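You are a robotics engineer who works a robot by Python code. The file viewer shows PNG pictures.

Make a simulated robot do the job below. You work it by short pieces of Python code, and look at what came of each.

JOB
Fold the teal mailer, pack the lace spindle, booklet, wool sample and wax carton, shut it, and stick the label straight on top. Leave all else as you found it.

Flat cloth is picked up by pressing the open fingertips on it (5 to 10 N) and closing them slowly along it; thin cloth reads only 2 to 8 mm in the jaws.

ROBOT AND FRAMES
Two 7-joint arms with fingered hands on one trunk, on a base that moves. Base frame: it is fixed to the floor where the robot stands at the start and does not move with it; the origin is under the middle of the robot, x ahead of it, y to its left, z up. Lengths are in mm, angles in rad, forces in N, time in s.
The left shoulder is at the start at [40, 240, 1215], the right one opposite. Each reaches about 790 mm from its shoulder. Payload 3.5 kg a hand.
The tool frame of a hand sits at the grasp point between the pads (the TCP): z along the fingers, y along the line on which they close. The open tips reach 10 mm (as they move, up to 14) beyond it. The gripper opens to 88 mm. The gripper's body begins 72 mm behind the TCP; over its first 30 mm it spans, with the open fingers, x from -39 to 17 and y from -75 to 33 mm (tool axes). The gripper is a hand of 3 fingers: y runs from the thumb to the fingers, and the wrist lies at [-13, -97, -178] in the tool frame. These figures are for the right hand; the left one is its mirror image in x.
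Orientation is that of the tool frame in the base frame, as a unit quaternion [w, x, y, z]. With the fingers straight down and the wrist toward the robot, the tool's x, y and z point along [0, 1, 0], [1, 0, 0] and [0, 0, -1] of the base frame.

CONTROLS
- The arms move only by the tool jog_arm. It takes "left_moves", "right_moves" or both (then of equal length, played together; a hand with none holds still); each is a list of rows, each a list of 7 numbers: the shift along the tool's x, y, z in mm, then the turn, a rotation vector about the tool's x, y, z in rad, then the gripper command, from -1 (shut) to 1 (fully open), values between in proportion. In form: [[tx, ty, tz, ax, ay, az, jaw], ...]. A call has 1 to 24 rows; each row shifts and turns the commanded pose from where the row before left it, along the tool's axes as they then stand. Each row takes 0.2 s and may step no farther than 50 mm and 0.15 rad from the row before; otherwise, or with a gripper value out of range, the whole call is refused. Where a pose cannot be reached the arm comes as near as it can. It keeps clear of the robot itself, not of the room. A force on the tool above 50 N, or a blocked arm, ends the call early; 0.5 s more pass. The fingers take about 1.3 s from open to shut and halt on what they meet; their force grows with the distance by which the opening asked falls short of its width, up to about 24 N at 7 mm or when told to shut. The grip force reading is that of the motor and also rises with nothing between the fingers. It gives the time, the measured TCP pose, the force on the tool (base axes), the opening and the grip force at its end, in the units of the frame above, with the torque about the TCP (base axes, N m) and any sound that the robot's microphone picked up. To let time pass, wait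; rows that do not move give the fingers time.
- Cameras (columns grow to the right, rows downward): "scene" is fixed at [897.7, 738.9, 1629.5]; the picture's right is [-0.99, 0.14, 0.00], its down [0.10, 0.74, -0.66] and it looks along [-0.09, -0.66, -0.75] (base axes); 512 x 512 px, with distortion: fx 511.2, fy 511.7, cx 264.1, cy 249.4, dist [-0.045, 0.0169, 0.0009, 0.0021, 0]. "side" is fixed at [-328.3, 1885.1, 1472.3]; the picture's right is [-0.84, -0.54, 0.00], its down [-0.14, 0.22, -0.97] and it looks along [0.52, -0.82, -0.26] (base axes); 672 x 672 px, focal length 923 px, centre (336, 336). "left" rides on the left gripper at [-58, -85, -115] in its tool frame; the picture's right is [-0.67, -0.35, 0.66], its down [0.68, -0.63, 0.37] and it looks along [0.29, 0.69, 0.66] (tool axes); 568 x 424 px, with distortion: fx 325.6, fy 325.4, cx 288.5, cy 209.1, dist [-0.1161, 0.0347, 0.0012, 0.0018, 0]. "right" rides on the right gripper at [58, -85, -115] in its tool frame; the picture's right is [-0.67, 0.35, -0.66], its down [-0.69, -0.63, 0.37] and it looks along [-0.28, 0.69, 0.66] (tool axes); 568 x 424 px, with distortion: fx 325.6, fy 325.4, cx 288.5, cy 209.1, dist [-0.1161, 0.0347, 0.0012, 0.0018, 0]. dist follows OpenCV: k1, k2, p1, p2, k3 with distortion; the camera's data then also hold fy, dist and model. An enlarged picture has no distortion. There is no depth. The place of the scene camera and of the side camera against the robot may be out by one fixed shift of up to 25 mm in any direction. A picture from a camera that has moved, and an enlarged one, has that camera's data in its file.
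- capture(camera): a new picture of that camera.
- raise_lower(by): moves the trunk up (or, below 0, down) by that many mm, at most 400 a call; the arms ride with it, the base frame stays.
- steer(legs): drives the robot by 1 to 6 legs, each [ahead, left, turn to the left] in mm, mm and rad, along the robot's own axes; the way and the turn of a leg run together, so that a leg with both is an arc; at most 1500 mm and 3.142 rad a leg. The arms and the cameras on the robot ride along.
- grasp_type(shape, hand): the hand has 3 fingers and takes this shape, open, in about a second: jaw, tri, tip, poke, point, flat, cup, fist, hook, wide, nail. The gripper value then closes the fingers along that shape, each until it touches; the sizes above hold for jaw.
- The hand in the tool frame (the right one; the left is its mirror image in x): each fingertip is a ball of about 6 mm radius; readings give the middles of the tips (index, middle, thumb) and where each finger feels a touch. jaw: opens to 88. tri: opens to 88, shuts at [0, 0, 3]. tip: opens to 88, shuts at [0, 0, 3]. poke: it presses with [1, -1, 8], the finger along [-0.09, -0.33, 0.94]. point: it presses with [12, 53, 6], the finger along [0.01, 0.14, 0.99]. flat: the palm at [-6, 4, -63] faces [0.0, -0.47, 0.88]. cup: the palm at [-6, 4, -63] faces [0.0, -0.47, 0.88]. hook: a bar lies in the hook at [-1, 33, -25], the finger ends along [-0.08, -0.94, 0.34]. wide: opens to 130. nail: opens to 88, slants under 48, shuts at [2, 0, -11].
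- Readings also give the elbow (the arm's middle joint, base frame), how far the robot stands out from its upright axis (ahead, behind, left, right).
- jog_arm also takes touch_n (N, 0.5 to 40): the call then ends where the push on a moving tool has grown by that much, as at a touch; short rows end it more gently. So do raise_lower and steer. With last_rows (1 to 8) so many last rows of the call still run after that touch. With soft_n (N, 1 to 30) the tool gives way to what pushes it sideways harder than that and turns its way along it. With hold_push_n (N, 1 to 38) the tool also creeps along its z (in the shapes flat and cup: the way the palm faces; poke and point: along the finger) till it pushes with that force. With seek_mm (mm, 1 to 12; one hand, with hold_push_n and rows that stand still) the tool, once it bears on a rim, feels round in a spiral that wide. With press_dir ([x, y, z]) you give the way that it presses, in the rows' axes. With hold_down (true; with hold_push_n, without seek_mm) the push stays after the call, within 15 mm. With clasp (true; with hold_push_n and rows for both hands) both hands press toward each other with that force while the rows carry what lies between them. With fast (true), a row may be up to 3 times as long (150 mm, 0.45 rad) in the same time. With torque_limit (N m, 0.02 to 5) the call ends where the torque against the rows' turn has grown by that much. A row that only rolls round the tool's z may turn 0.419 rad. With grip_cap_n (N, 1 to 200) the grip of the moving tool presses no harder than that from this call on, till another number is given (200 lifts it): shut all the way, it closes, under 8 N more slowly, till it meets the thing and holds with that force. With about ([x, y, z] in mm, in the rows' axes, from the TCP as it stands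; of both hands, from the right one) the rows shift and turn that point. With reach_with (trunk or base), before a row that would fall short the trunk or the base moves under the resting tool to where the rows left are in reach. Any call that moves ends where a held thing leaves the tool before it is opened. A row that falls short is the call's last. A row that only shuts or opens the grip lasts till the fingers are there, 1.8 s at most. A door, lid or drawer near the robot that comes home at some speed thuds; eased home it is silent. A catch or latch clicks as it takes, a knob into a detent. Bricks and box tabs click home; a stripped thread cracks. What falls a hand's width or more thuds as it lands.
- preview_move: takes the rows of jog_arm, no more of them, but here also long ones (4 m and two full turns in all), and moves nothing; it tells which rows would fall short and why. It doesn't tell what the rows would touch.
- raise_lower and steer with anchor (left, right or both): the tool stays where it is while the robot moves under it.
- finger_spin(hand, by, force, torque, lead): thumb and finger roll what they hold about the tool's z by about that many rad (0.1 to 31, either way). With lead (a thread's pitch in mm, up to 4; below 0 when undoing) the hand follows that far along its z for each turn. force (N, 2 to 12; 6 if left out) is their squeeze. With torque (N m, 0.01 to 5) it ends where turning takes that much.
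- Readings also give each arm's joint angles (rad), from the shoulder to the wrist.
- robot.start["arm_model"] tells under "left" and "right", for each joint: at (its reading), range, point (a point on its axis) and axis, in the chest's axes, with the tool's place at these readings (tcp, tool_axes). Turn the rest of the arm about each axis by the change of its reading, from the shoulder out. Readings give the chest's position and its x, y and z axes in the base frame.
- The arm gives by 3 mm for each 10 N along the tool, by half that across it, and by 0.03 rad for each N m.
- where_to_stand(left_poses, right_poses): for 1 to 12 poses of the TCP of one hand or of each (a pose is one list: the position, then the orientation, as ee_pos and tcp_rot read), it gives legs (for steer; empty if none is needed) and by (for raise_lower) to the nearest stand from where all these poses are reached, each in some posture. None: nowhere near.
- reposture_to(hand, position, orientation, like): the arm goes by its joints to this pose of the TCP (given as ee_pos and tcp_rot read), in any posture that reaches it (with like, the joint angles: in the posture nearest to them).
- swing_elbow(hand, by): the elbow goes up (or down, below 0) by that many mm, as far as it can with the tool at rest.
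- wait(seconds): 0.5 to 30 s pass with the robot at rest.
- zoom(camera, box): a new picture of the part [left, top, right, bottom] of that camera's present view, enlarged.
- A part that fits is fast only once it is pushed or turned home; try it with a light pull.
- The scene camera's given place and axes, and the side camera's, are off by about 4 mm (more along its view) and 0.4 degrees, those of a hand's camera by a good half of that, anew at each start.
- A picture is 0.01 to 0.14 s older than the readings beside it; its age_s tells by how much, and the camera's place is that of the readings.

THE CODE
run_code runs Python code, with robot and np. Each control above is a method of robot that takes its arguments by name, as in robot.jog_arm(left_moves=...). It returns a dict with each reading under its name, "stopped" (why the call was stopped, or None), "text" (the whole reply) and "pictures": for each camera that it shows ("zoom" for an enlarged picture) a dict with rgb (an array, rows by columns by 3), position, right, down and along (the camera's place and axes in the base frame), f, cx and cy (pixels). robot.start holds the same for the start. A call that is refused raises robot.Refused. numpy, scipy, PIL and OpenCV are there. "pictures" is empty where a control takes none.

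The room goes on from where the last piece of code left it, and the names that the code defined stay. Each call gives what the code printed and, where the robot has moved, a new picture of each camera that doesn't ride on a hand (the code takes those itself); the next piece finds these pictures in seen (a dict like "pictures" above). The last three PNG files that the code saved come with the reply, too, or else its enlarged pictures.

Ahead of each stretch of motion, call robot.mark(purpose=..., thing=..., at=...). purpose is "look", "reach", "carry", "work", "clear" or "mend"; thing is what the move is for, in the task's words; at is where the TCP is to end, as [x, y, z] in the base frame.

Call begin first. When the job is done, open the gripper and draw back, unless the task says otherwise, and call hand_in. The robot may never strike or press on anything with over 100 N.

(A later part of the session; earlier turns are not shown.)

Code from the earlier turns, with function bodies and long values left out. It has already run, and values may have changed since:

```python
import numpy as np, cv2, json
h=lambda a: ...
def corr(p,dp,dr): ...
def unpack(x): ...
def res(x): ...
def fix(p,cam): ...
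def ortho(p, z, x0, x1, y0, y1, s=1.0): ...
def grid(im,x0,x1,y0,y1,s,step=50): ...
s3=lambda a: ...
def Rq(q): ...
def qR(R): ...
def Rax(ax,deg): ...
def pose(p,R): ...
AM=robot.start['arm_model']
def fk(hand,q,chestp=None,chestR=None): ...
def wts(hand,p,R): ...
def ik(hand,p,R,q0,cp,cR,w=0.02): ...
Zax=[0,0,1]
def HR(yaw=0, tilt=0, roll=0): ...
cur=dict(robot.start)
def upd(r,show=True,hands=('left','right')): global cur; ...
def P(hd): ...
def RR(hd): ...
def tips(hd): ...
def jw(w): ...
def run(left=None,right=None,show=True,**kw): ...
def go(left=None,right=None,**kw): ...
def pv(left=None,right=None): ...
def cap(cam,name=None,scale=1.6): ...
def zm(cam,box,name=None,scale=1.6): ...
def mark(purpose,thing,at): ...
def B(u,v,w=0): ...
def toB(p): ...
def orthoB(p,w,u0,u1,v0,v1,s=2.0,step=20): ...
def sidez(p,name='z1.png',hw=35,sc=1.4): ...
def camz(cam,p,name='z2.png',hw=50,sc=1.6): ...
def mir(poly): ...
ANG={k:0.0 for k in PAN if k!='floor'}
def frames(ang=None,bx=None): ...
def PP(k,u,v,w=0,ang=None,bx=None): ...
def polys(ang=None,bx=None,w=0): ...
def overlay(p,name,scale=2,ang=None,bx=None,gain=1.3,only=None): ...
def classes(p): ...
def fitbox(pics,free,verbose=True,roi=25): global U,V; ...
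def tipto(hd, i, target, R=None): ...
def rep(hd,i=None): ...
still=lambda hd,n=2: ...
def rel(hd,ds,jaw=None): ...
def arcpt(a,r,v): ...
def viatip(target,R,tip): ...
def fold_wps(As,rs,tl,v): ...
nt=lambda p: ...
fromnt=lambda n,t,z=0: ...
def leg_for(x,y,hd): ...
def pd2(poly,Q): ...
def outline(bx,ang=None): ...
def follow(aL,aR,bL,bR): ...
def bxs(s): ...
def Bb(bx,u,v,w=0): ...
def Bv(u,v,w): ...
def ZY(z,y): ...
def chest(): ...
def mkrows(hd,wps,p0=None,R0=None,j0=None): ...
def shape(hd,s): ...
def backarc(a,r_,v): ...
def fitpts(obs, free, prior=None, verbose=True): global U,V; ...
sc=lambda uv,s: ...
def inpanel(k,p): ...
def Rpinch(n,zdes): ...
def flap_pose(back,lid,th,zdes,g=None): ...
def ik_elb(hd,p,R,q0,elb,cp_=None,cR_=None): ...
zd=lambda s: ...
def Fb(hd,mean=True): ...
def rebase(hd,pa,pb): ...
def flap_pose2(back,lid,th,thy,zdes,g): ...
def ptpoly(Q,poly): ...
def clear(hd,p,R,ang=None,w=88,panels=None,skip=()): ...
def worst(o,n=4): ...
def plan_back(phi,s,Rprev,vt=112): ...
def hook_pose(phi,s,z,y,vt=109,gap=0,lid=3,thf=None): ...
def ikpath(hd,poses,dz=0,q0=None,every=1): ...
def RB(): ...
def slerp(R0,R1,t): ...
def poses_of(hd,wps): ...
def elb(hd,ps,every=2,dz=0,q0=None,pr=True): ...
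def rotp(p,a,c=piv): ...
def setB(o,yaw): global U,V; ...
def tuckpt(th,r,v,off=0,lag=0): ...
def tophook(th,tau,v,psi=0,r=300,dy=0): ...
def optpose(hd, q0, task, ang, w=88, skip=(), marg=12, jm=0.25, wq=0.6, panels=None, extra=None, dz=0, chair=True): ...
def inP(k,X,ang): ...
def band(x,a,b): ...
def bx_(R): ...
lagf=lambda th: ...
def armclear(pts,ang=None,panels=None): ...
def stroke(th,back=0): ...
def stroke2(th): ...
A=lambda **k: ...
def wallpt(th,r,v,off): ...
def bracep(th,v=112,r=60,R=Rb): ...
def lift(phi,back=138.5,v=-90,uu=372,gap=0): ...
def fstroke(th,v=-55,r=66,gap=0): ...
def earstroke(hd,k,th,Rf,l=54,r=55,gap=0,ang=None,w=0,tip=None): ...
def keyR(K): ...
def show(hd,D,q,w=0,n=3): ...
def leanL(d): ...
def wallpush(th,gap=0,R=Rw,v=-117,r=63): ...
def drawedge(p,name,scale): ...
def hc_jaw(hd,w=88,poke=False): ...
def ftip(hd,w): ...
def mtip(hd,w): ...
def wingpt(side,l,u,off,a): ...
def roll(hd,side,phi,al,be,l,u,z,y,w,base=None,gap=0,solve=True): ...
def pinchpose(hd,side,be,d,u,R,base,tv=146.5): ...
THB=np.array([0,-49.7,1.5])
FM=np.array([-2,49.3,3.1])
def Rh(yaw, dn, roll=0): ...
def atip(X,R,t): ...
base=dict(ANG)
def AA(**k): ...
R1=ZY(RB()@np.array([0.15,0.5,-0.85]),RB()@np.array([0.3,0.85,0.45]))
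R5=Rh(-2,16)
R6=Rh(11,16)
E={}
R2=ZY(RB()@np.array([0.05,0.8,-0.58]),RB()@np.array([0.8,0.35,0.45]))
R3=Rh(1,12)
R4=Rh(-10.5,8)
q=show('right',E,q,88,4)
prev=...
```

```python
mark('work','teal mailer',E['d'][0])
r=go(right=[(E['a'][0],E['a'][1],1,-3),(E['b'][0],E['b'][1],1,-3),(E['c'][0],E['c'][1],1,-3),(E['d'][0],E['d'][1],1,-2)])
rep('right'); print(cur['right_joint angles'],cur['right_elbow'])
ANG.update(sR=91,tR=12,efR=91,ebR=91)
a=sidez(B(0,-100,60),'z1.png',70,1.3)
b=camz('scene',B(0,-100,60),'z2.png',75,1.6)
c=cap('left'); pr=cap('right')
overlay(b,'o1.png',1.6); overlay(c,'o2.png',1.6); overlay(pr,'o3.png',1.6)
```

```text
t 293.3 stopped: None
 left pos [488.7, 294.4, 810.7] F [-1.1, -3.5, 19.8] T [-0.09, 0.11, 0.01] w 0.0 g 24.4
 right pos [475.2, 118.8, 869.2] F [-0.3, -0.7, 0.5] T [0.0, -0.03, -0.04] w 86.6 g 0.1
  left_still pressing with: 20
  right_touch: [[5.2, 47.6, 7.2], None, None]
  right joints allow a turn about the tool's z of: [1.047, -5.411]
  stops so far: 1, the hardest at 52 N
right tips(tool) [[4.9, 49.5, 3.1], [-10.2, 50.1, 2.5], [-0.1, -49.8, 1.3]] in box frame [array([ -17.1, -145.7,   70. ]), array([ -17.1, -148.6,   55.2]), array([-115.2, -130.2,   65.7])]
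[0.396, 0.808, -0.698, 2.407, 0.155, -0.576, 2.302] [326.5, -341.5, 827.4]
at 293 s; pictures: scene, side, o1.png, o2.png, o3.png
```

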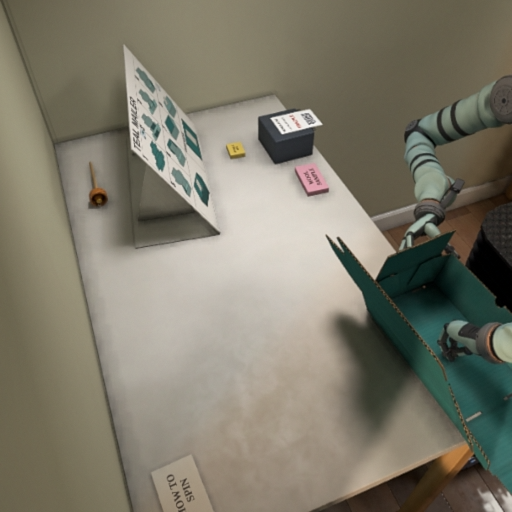

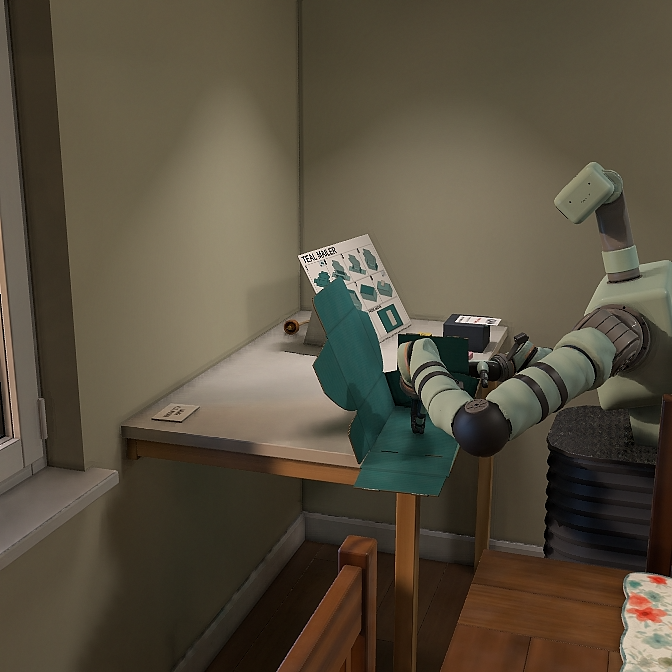

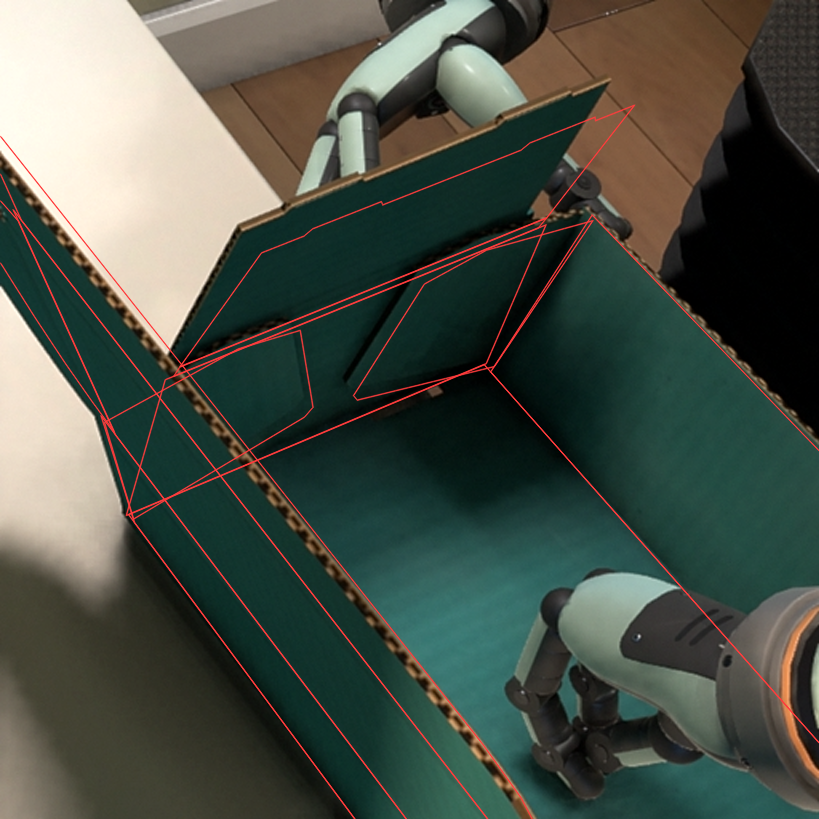

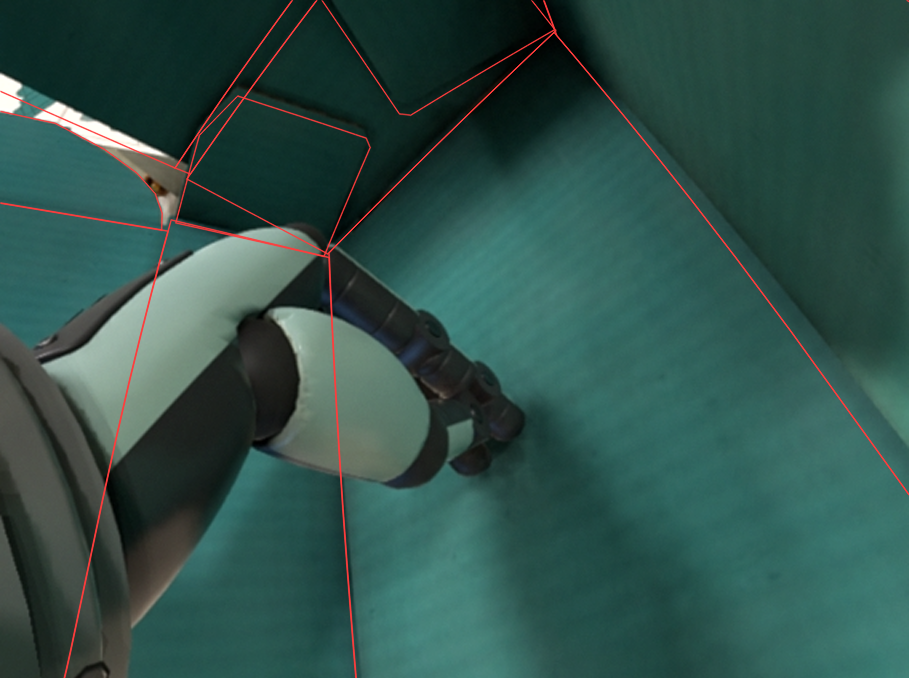

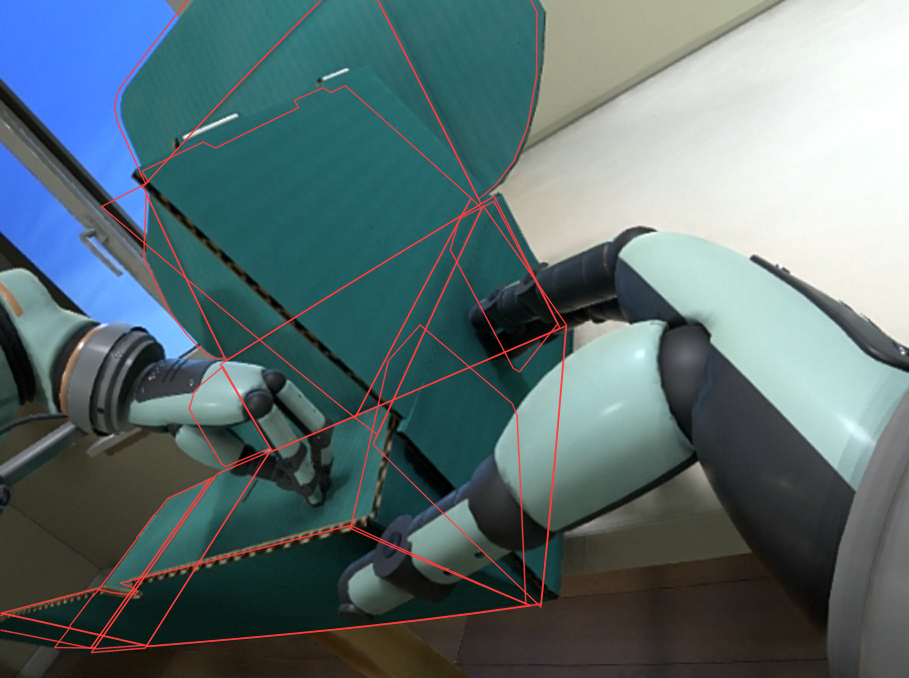

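```python
s=1.6
fitpts([(pr,sc((373,516),s),'front',(-164,-136,-1.5)),(pr,sc((400,416),s),'sR',(-82.5,-222,-1.5)),(pr,sc((552,598),s),'sR',(-82.5,-138.5,-3)),(pr,sc((499,195),s),'back',(165,-136,-1.5)),
(pr,sc((572,326),s),'sR',(82.5,-138.5,-3)),(pr,sc((135,174),s),'iR',(-75.5,-309.5,-1.5)),(pr,sc((362,70),s),'iR',(75.5,-309.5,-3)),
(b,sc((588,211),s),'front',(-164,-136,-1.5)),(b,sc((609,81),s),'iR',(-75.5,-309.5,-1.5)),(b,sc((240,228),s),'iR',(75.5,-309.5,-1.5)),(b,sc((124,513),s),'back',(81.5,-135,-3)),(b,sc((99,416),s),'back',(165,-136,-3))],['x','y','yaw','front','back','sR','tR'])
rep('right')
overlay(b,'o1.png',1.6); overlay(c,'o2.png',1.6); overlay(pr,'o3.png',1.6)
```

```text
fit [495.36 270.06 803.4 ] 18.74 {'front': np.float64(73.7), 'back': np.float64(72.2), 'lid': np.float64(-3.8), 'efL': np.float64(0.3), 'ebL': np.float64(-3.2), 'flL': np.float64(-17.5), 'efR': 91, 'ebR': 91, 'sR': np.float64(86.5), 'tR': np.float64(15.0)} res [2.2 3.6 1.5 1.7 2.6 1.6 1.2 2.  0.5 0.8 2.8 1.5]
right tips(tool) [[4.9, 49.5, 3.1], [-10.2, 50.1, 2.5], [-0.1, -49.8, 1.3]] in box frame [array([ -18.4, -142.5,   70. ]), array([ -18.4, -145.4,   55.2]), array([-116.3, -126. ,   65.7])]
at 293 s; pictures: o1.png, o2.png, o3.png
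```

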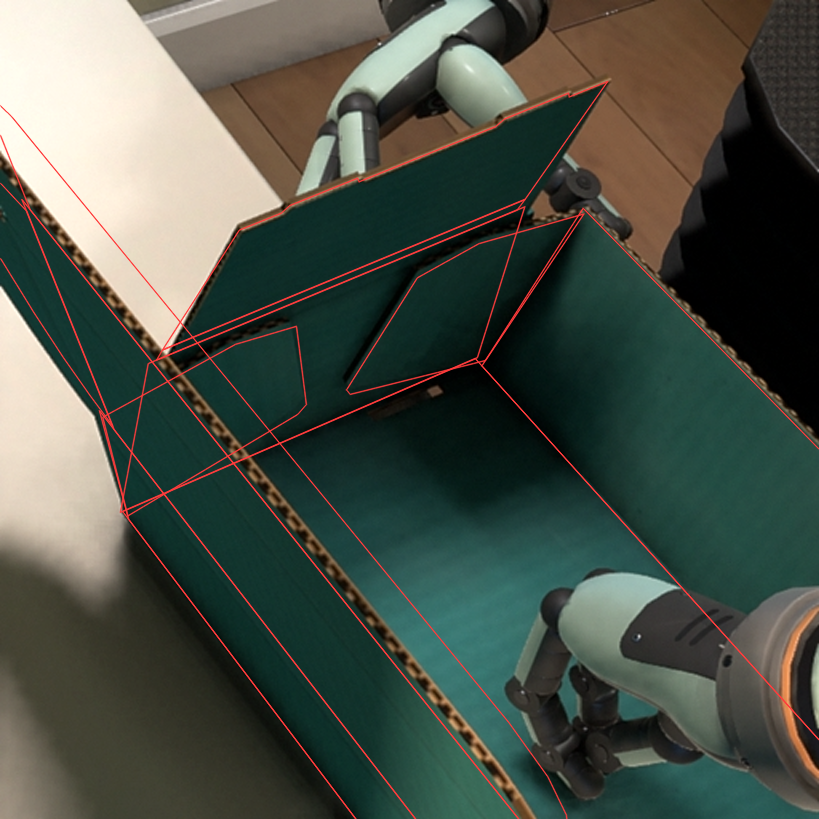

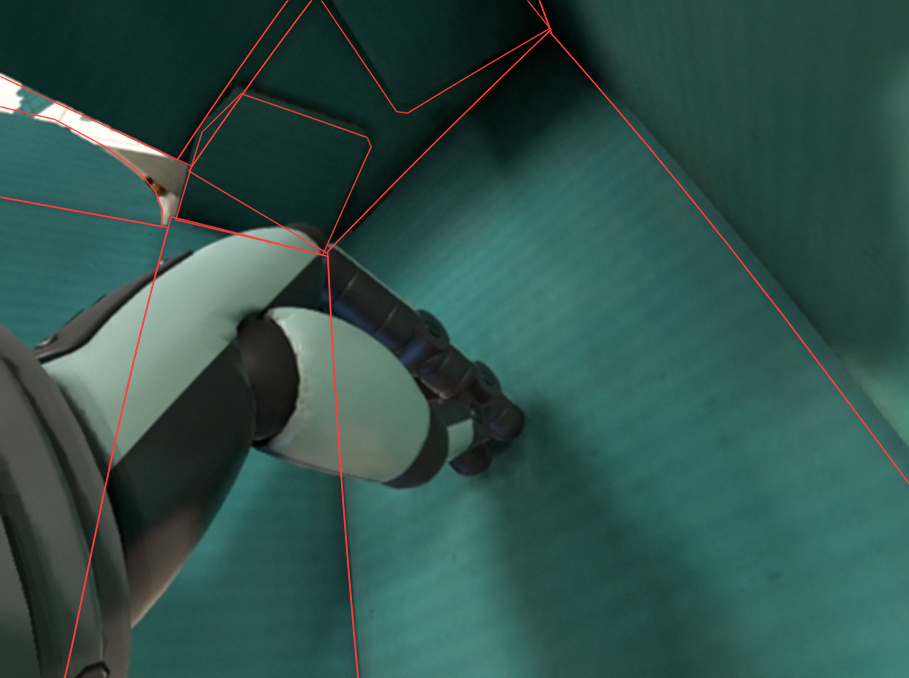

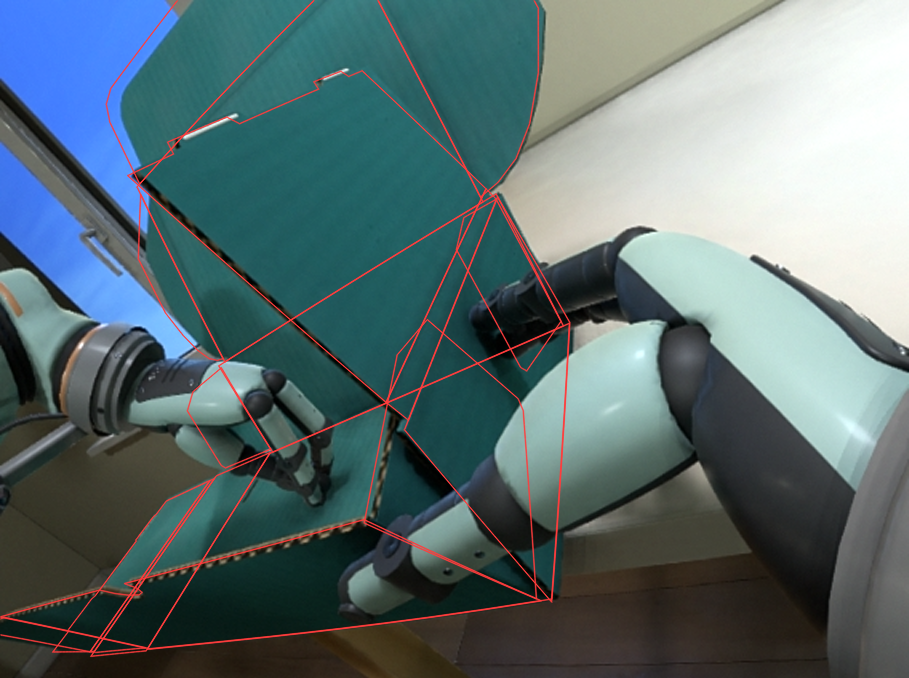

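```python
ANG.update(sR=91,tR=12)
R4=RR('right')
pe=atip((10,-145.5,63),R4,FM)
mark('work','teal mailer',pe)
r=go(right=[(pe,R4,1,10)],touch_n=7)
rep('right')
ANG.update(front=90)
b=camz('scene',B(0,-100,60),None,75,1.6)
c=cap('left'); pr=cap('right')
overlay(b,'o1.png',1.6); overlay(c,'o2.png',1.6); overlay(pr,'o3.png',1.6)
```

```text
t 294.9 stopped: None
 left pos [488.7, 294.5, 810.7] F [0.6, -3.4, 19.0] T [-0.08, 0.1, 0.02] w 0.0 g 24.3
 right pos [503.6, 127.1, 868.8] F [-3.7, -2.0, 0.6] T [0.02, 0.04, -0.03] w 86.9 g 0.1
  left_still pressing with: 20
  right_touch: [[6.0, 46.9, 6.8], None, [0.6, -43.7, -8.6]]
  right joints allow a turn about the tool's z of: [1.047, -5.585]
  stops so far: 1, the hardest at 52 N
right tips(tool) [[4.1, 46.7, 2.7], [-10.2, 50.1, 2.5], [0.7, -54.1, -0.4]] in box frame [array([   8.3, -143.7,   69. ]), array([  11.2, -146.6,   54.8]), array([ -91.3, -128.1,   66.3])]
at 295 s; pictures: scene, side, o1.png, o2.png, o3.png
```

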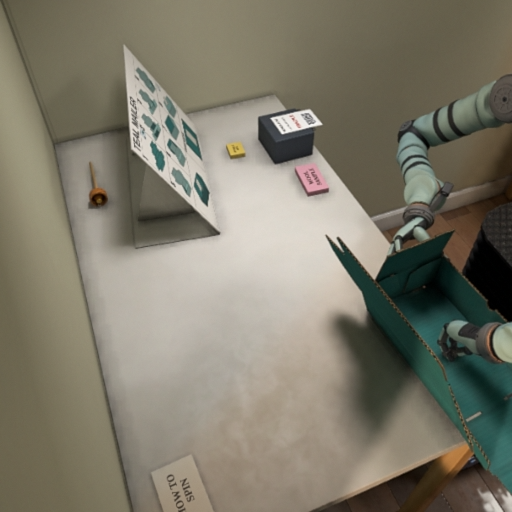

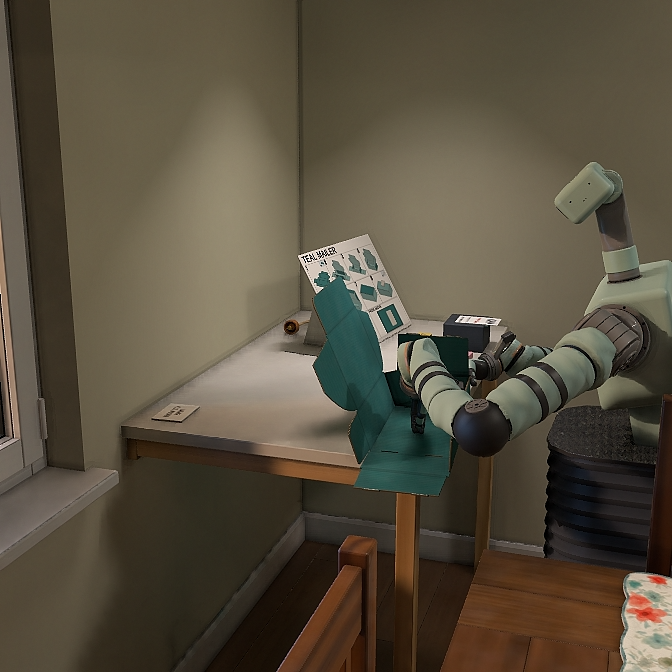

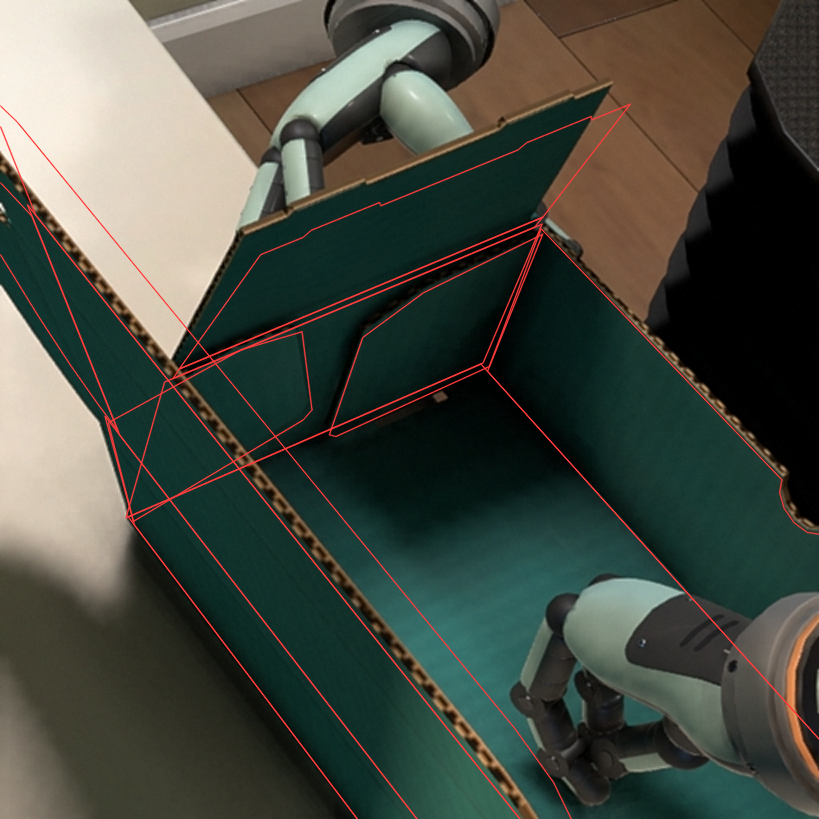

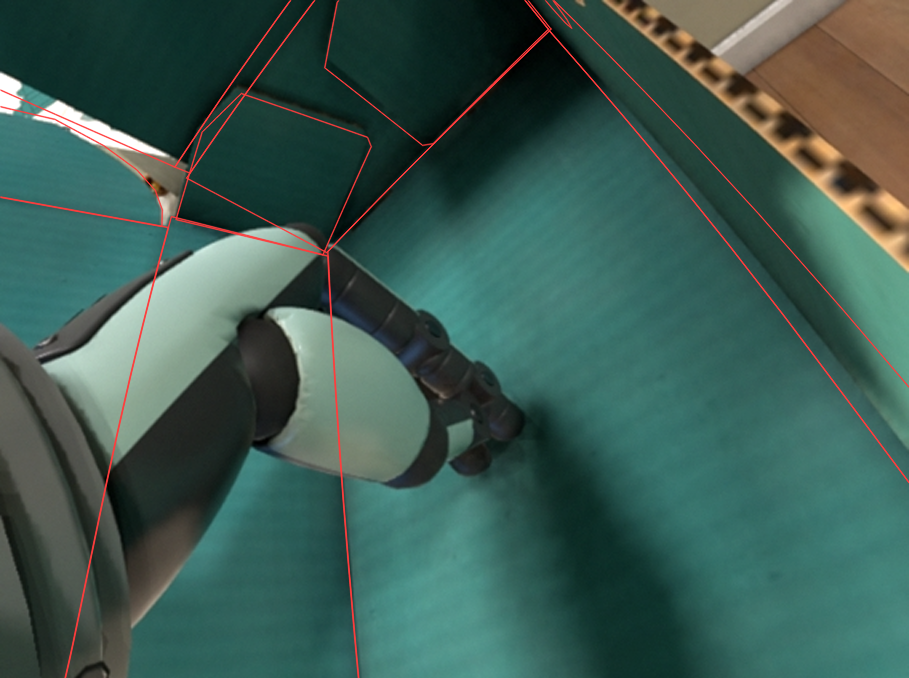

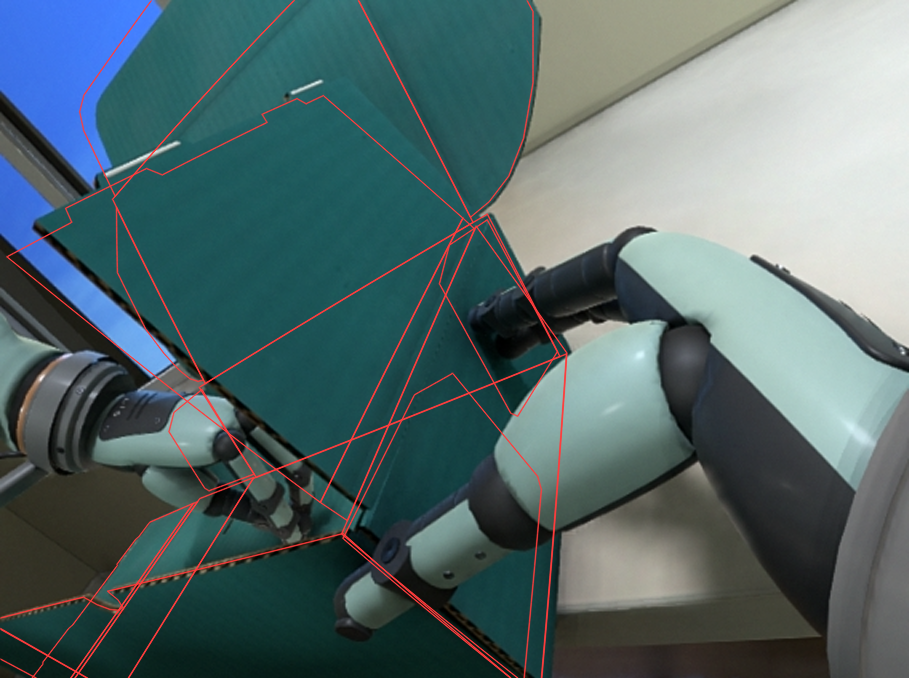

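```python
base.update(front=84,tR=5)
G={}
Ra=Rh(2.5,9); G['a']=(atip((8,-146,62),Ra,FM),Ra,AA())
Rb=Rh(0,13); G['b']=(atip((-45,-145.3,57),Rb,THB),Rb,AA())
Rc=Rh(-1.5,14); G['c']=(atip((18,-145,56),Rc,THB),Rc,AA())
Rd=Rh(11,14); G['d']=(atip((20,-145,56),Rd,THB),Rd,AA())
G['e']=(atip((-12,-145,56),Rd,THB),Rd,AA(back=91))
q=show('right',G,np.array(cur['right_joint angles']),88,4)
for k,(p,R,a) in G.items(): print(k,[toB(p+R@t).round(1) for t in (FM,THB)],[round(min(v for kk,v in clear('right',p,R,a,88,panels=['flR','lid']).items()),1)])
mark('work','teal mailer',G['d'][0])
r=go(right=[(G['a'][0],Ra,1,-2),(G['b'][0],Rb,1,-2),(G['c'][0],Rc,1,-3),(G['d'][0],Rd,1,-2)])
rep('right')
ANG.update(front=83,tR=5)
b=camz('scene',B(0,-100,60),None,75,1.6)
c=cap('left'); pr=cap('right')
overlay(b,'o1.png',1.6); overlay(c,'o2.png',1.6); overlay(pr,'o3.png',1.6)
```

```text
a [ -41. -151.   64.] 0.0 [ 0.71  1.06 -0.88  2.21  0.27 -0.15  2.26] elb [ 295. -452.] 909 wr [-130. -333.   80.] [('i3/sR', 1.2), ('m3/sR', 2.1), ('i3/tR', 8.2), ('t3/front', 9.1)] [('wrist/sR', 102.0)]
b [   5. -147.   57.] 0.0 [ 0.86  1.02 -0.95  2.09  0.32 -0.21  2.27] elb [ 329. -437.] 918 wr [ -92. -323.   85.] [('i3/sR', -1.2), ('m3/sR', 0.7), ('t3/sR', 0.8), ('i3/ebR', 2.5)] [('wrist/sR', 93.4)]
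c [  68. -148.   56.] 0.0 [ 1.04  0.97 -1.06  1.87  0.36 -0.12  2.27] elb [ 369. -416.] 937 wr [ -34. -321.   87.] [('t3/sR', 0.5), ('t3/ebR', 4.9), ('i3/back', 9.0), ('i3/ebR', 9.8)] [('wrist/sR', 92.4)]
d [  69. -137.   56.] 0.0 [ 1.3   0.98 -1.35  1.7   0.23  0.25  2.33] elb [ 406. -400.] 986 wr [   7. -328.   87.] [('t3/sR', 0.5), ('t3/ebR', 4.9), ('i3/back', 5.4), ('i3/ebR', 7.5)] [('wrist/flR', 89.0)]
e [  37. -137.   56.] 0.0 [ 1.22  1.03 -1.29  1.84  0.25  0.16  2.31] elb [ 388. -417.] 978 wr [ -25. -328.   87.] [('i3/back', -3.4), ('m3/back', -2.1), ('i3/sR', -1.0), ('m3/sR', -0.4)] [('wrist/flR', 84.3)]
a [array([   8., -146.,   62.]), array([ -90.9, -151.6,   64.2])] [np.float64(93.7)]
b [array([  54. , -144.2,   54.7]), array([ -45. , -145.3,   57. ])] [np.float64(51.0)]
c [array([ 117. , -146.5,   53.7]), array([  18., -145.,   56.])] [np.float64(15.4)]
d [array([ 117. , -125.1,   53.7]), array([  20., -145.,   56.])] [np.float64(9.7)]
e [array([  85. , -125.1,   53.7]), array([ -12., -145.,   56.])] [np.float64(13.3)]
t 297.2 stopped: None
 left pos [489.0, 294.5, 810.6] F [-0.1, -2.5, 20.2] T [-0.08, 0.11, 0.03] w 0.0 g 23.9
 right pos [604.0, 163.1, 860.5] F [-0.3, -1.7, 0.3] T [0.03, -0.02, 0.09] w 83.5 g 0.0
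  left_still pressing with: 20
  right_touch: [None, None, [1.9, -49.8, 6.6]]
  right joints allow a turn about the tool's z of: [0.873, -1.92]
  stops so far: 1, the hardest at 52 N
right tips(tool) [[5.0, 49.3, 1.2], [-10.2, 50.1, 2.5], [0.2, -51.5, 0.7]] in box frame [array([ 116.5, -124.7,   61.7]), array([ 117.7, -126.8,   46.6]), array([  17.8, -145.1,   57.1])]
at 297 s; pictures: scene, side, o1.png, o2.png, o3.png
```

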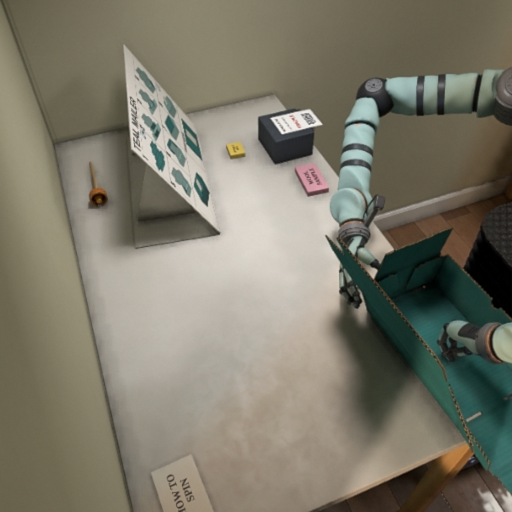

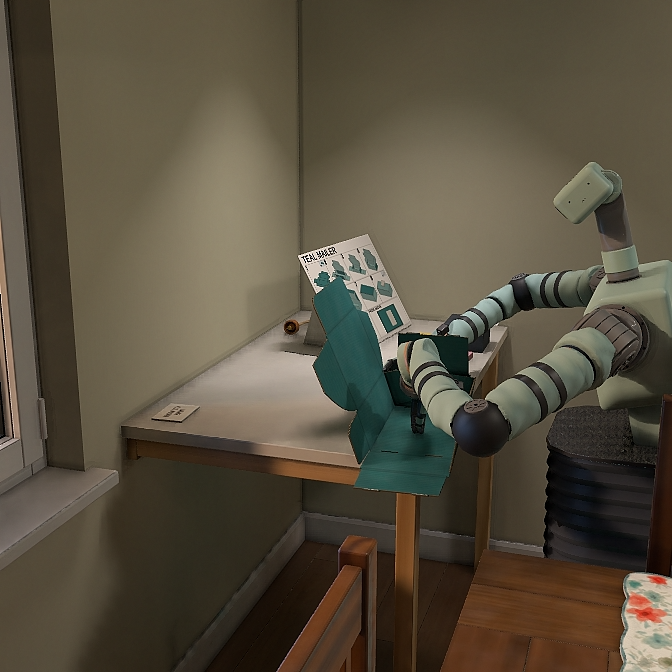

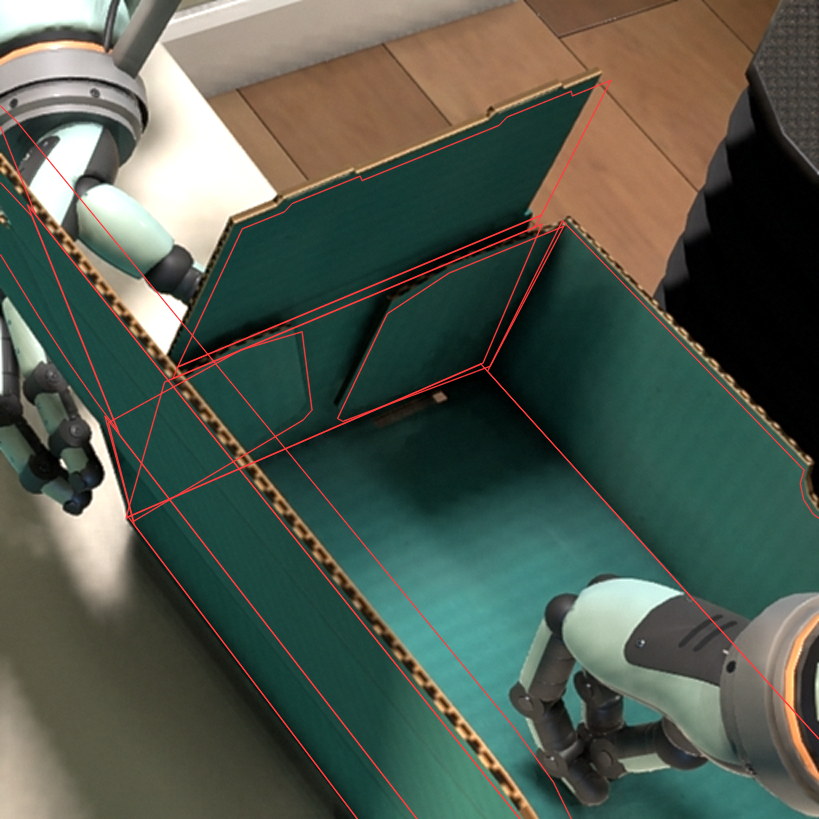

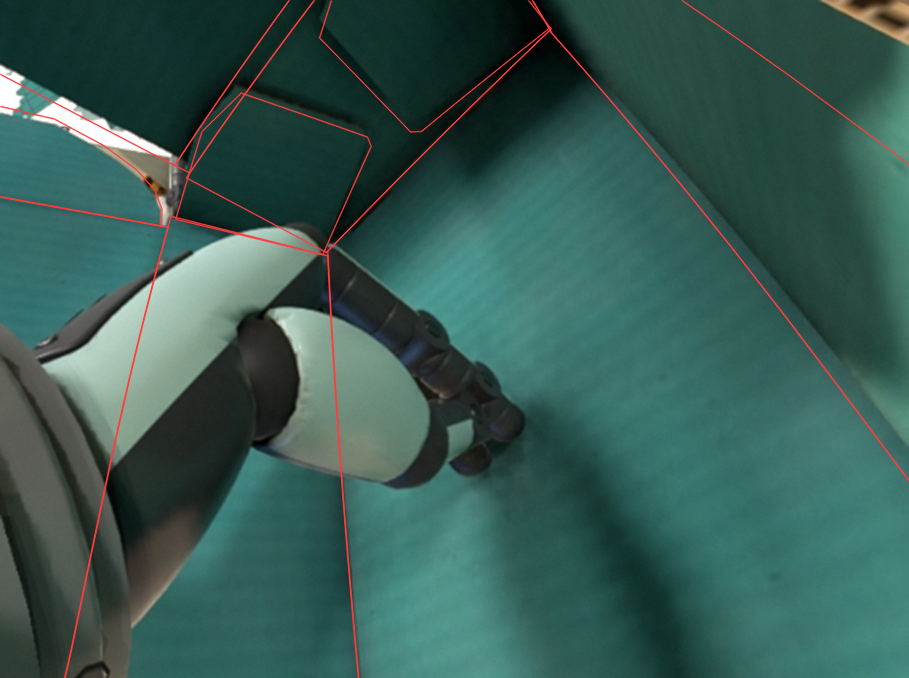

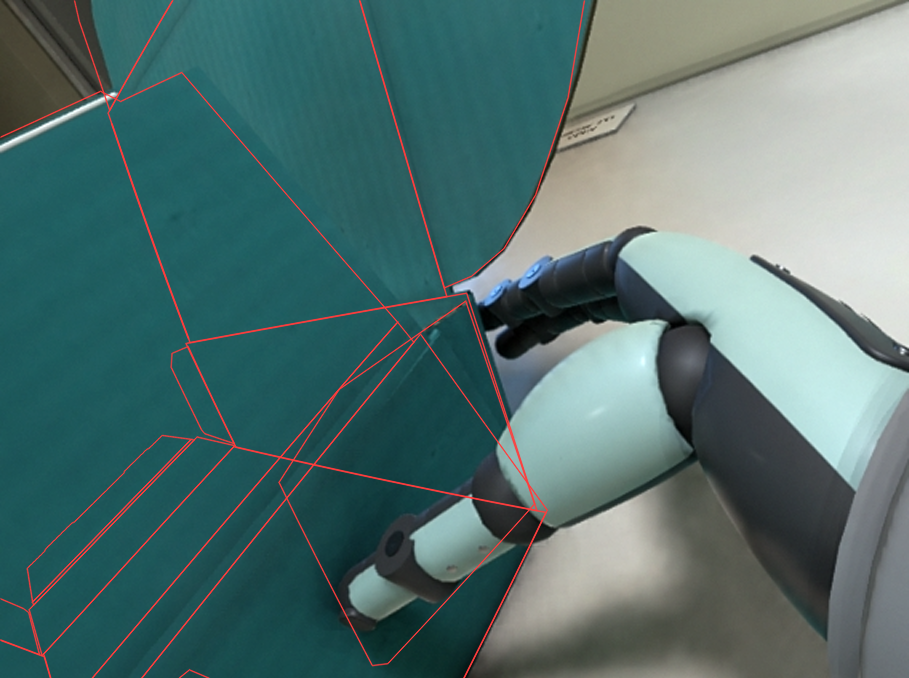

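```python
Rd=RR('right')
pe=atip((-12.5,-144.3,56),Rd,THB)
mark('work','teal mailer',pe)
r=go(right=[(pe,Rd,1,11)],touch_n=8)
rep('right')
ANG.update(back=90,front=82,sR=90)
b=camz('scene',B(0,-100,60),None,75,1.6)
c=cap('left'); pr=cap('right')
overlay(b,'o1.png',1.6); overlay(c,'o2.png',1.6); overlay(pr,'o3.png',1.6)
```

```text
t 299.0 stopped: None
 left pos [488.9, 294.4, 810.6] F [-1.8, -4.7, 20.7] T [-0.07, 0.13, 0.02] w 0.0 g 23.9
 right pos [575.1, 151.3, 860.7] F [5.1, 0.4, -0.5] T [-0.03, 0.0, 0.03] w 78.2 g 0.1
  left_still pressing with: 20
  right_touch: [[5.7, 41.7, -13.0], [-9.3, 44.7, 4.5], [2.4, -49.2, 5.8]]
  right joints allow a turn about the tool's z of: [1.047, -6.283]
  stops so far: 1, the hardest at 52 N
right tips(tool) [[5.1, 50.5, 1.0], [-10.2, 50.1, 2.5], [0.2, -51.3, 0.3]] in box frame [array([  86.6, -126.6,   62. ]), array([  86.6, -128.9,   46.8]), array([ -13.1, -147.2,   57.4])]
at 300 s; pictures: scene, side, o1.png, o2.png, o3.png
```

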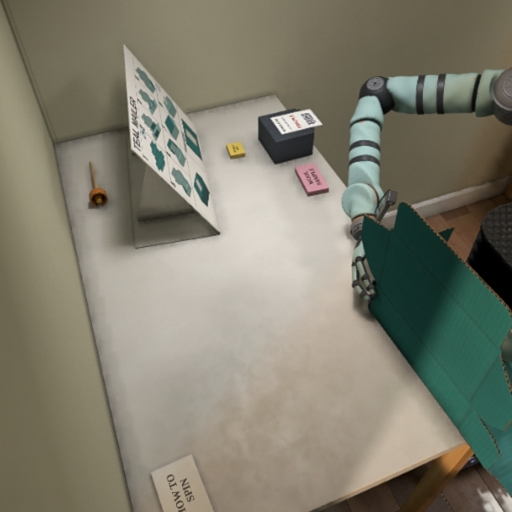

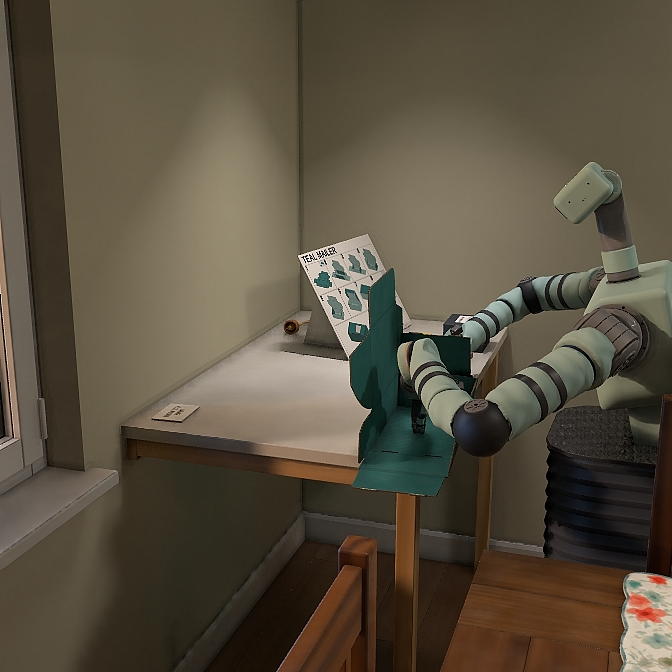

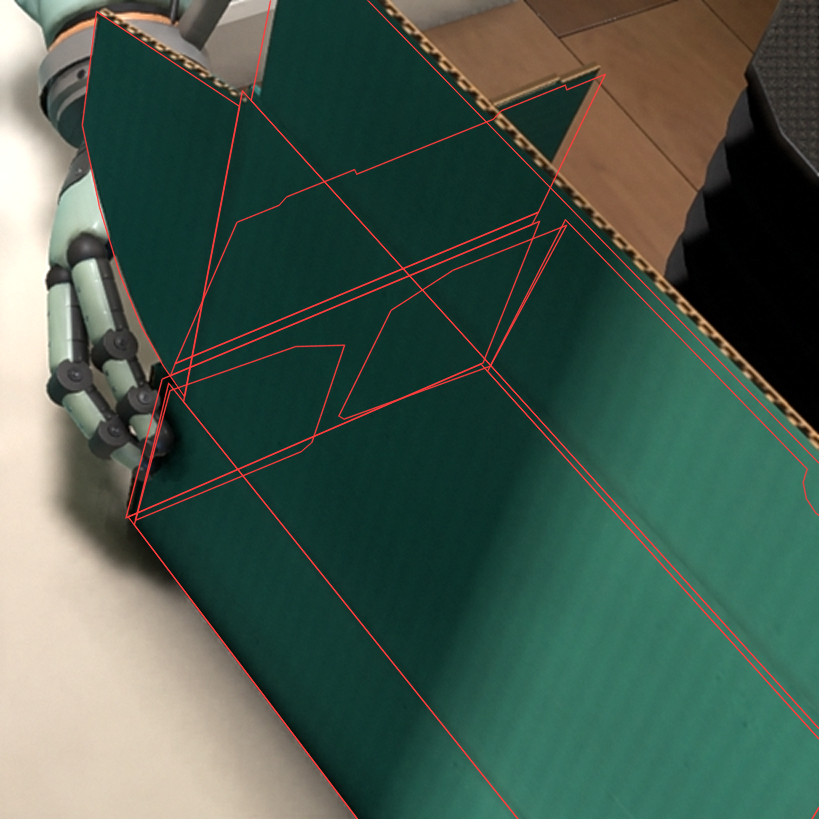

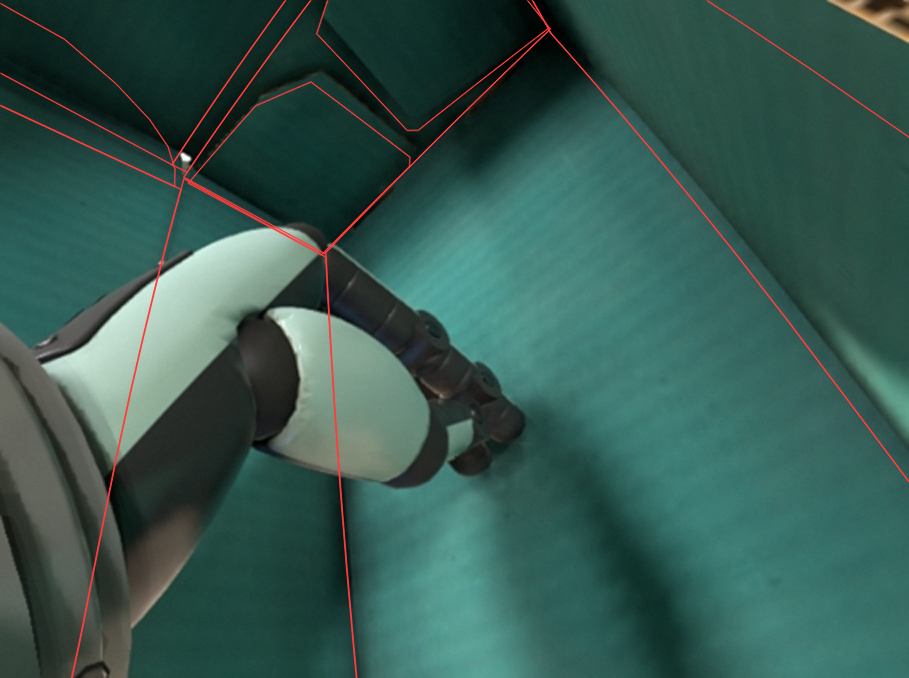

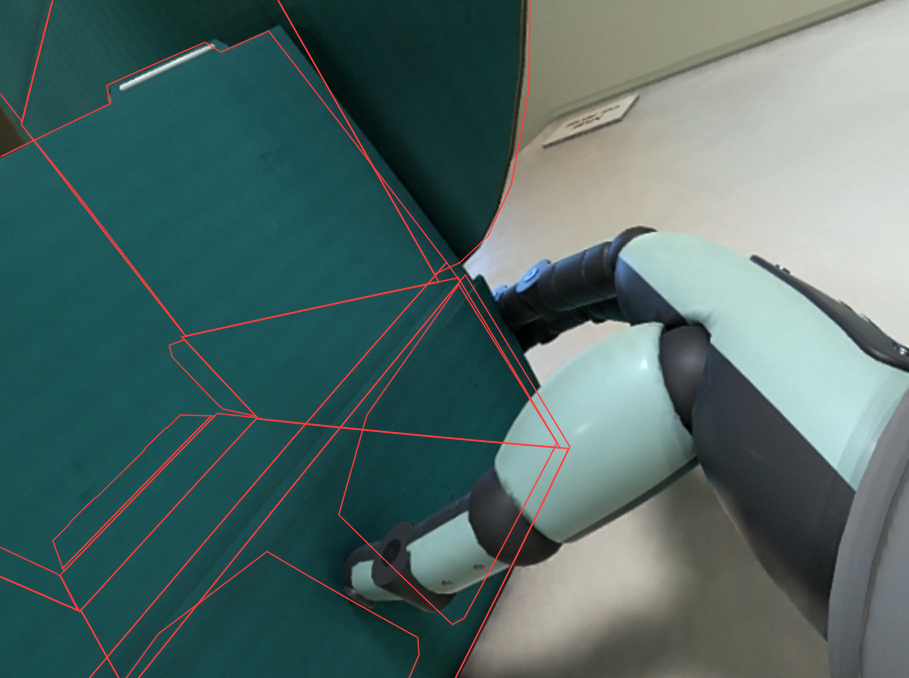

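```python
base.update(front=81,back=86,sR=91,tR=5)
ANG.update(base)
H={}
Ra=Rh(8,14); H['a']=(atip((-3,-144.5,57),Ra,THB),Ra,AA())
Rb=Rh(-2,14); H['b']=(atip((-4,-144.5,57),Rb,THB),Rb,AA())
Rc=Rh(1,16); H['c']=(atip((55,-145.5,58),Rc,FM),Rc,AA())
H['d']=(atip((25,-145.5,92),R2,FM),R2,AA())
H['e']=(atip((5,-139.5,130),R1,FM),R1,AA())
q=show('right',H,np.array(cur['right_joint angles']),88,4)
for k,(p,R,a) in H.items(): print(k,[toB(p+R@t).round(1) for t in (FM,THB)],[round(min(v for kk,v in clear('right',p,R,a,88,panels=['flR','lid']).items()),1)])
mark('work','teal mailer',H['e'][0])
r=go(right=[(H['a'][0],Ra,1,-1),(H['b'][0],Rb,1,-2),(H['c'][0],Rc,1,-2),(H['d'][0],R2,1,-3),(H['e'][0],R1,1,-3)])
rep('right')
b=camz('scene',B(0,-100,60),None,75,1.6)
a=sidez(B(0,-100,60),None,70,1.3)
c=cap('left'); pr=cap('right')
overlay(a,'o1.png',1.3); overlay(c,'o2.png',1.6); overlay(pr,'o3.png',1.6)
```

```text
a [  46. -139.   57.] 0.0 [ 1.21  1.03 -1.27  1.84  0.48  0.11  2.11] elb [ 388. -417.] 975 wr [ -25. -326.   88.] [('t3/sR', 0.0), ('i3/back', 1.1), ('i3/ebR', 2.3), ('m3/back', 3.3)] [('wrist/flR', 89.5)]
b [  46. -148.   57.] 0.0 [ 0.95  0.98 -0.98  1.97  0.42 -0.2   2.2 ] elb [ 352. -423.] 923 wr [ -57. -320.   88.] [('t3/sR', -0.0), ('i3/back', 6.2), ('t3/efR', 6.7), ('i3/ebR', 7.2)] [('wrist/sR', 91.8)]
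c [   6. -149.   61.] 0.0 [ 0.92  1.06 -0.99  2.1   0.43 -0.23  2.2 ] elb [ 338. -441.] 935 wr [ -88. -325.   98.] [('i3/sR', -0.2), ('m3/sR', 2.4), ('i3/ebR', 3.2), ('t3/sR', 3.8)] [('wrist/sR', 95.6)]
d [ -17. -162.   71.] 0.0 [ 0.98  1.18 -1.04  2.18  0.09 -0.11  1.86] elb [ 334. -458.] 970 wr [ -99. -341.  119.] [('i3/iR', -0.1), ('i3/tR', 2.6), ('m3/tR', 4.9), ('m3/iR', 5.3)] [('wrist/iR', 110.9)]
e [ -12. -180.  107.] 0.0 [ 1.65  1.33 -1.54  2.12 -0.39  0.24  1.77] elb [ 368. -447.] 1101 wr [ -56. -350.  208.] [('i3/iR', -1.5), ('m3/iR', 1.8), ('i2/iR', 5.5), ('m2/iR', 9.8)] [('wrist/flR', 123.2)]
a [array([  94.9, -129.7,   54.7]), array([  -3. , -144.5,   57. ])] [np.float64(13.9)]
b [array([  95. , -146.9,   54.7]), array([  -4. , -144.5,   57. ])] [np.float64(19.1)]
c [array([  55. , -145.5,   58. ]), array([ -44. , -148.2,   60.4])] [np.float64(29.7)]
d [array([  25. , -145.5,   92. ]), array([ -57. , -175.4,   45.3])] [np.float64(48.9)]
e [array([   5. , -139.5,  130. ]), array([ -26.3, -218.8,   79.6])] [np.float64(73.9)]
t 304.0 stopped: None
 left pos [486.5, 295.2, 813.8] F [-9.8, -1.5, 21.7] T [-0.05, 0.11, -0.01] w 0.0 g 24.5
 right pos [542.1, 95.5, 905.6] F [6.7, -5.0, -6.4] T [0.43, 0.15, -0.29] w 83.8 g 0.1
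  left_still pressing with: 20
  right_touch: [[8.1, 42.9, 7.7], [-3.0, 49.3, -39.9], None]
  right joints allow a turn about the tool's z of: [1.745, -4.887]
  stops so far: 1, the hardest at 52 N
right tips(tool) [[5.4, 40.2, 4.2], [-10.2, 50.1, 2.5], [-0.1, -49.0, 0.9]] in box frame [array([  -4. , -144.6,  120.3]), array([  13.4, -143. ,  126.6]), array([ -26.5, -218.6,   75.3])]
at 304 s; pictures: scene, side, o1.png, o2.png, o3.png
```

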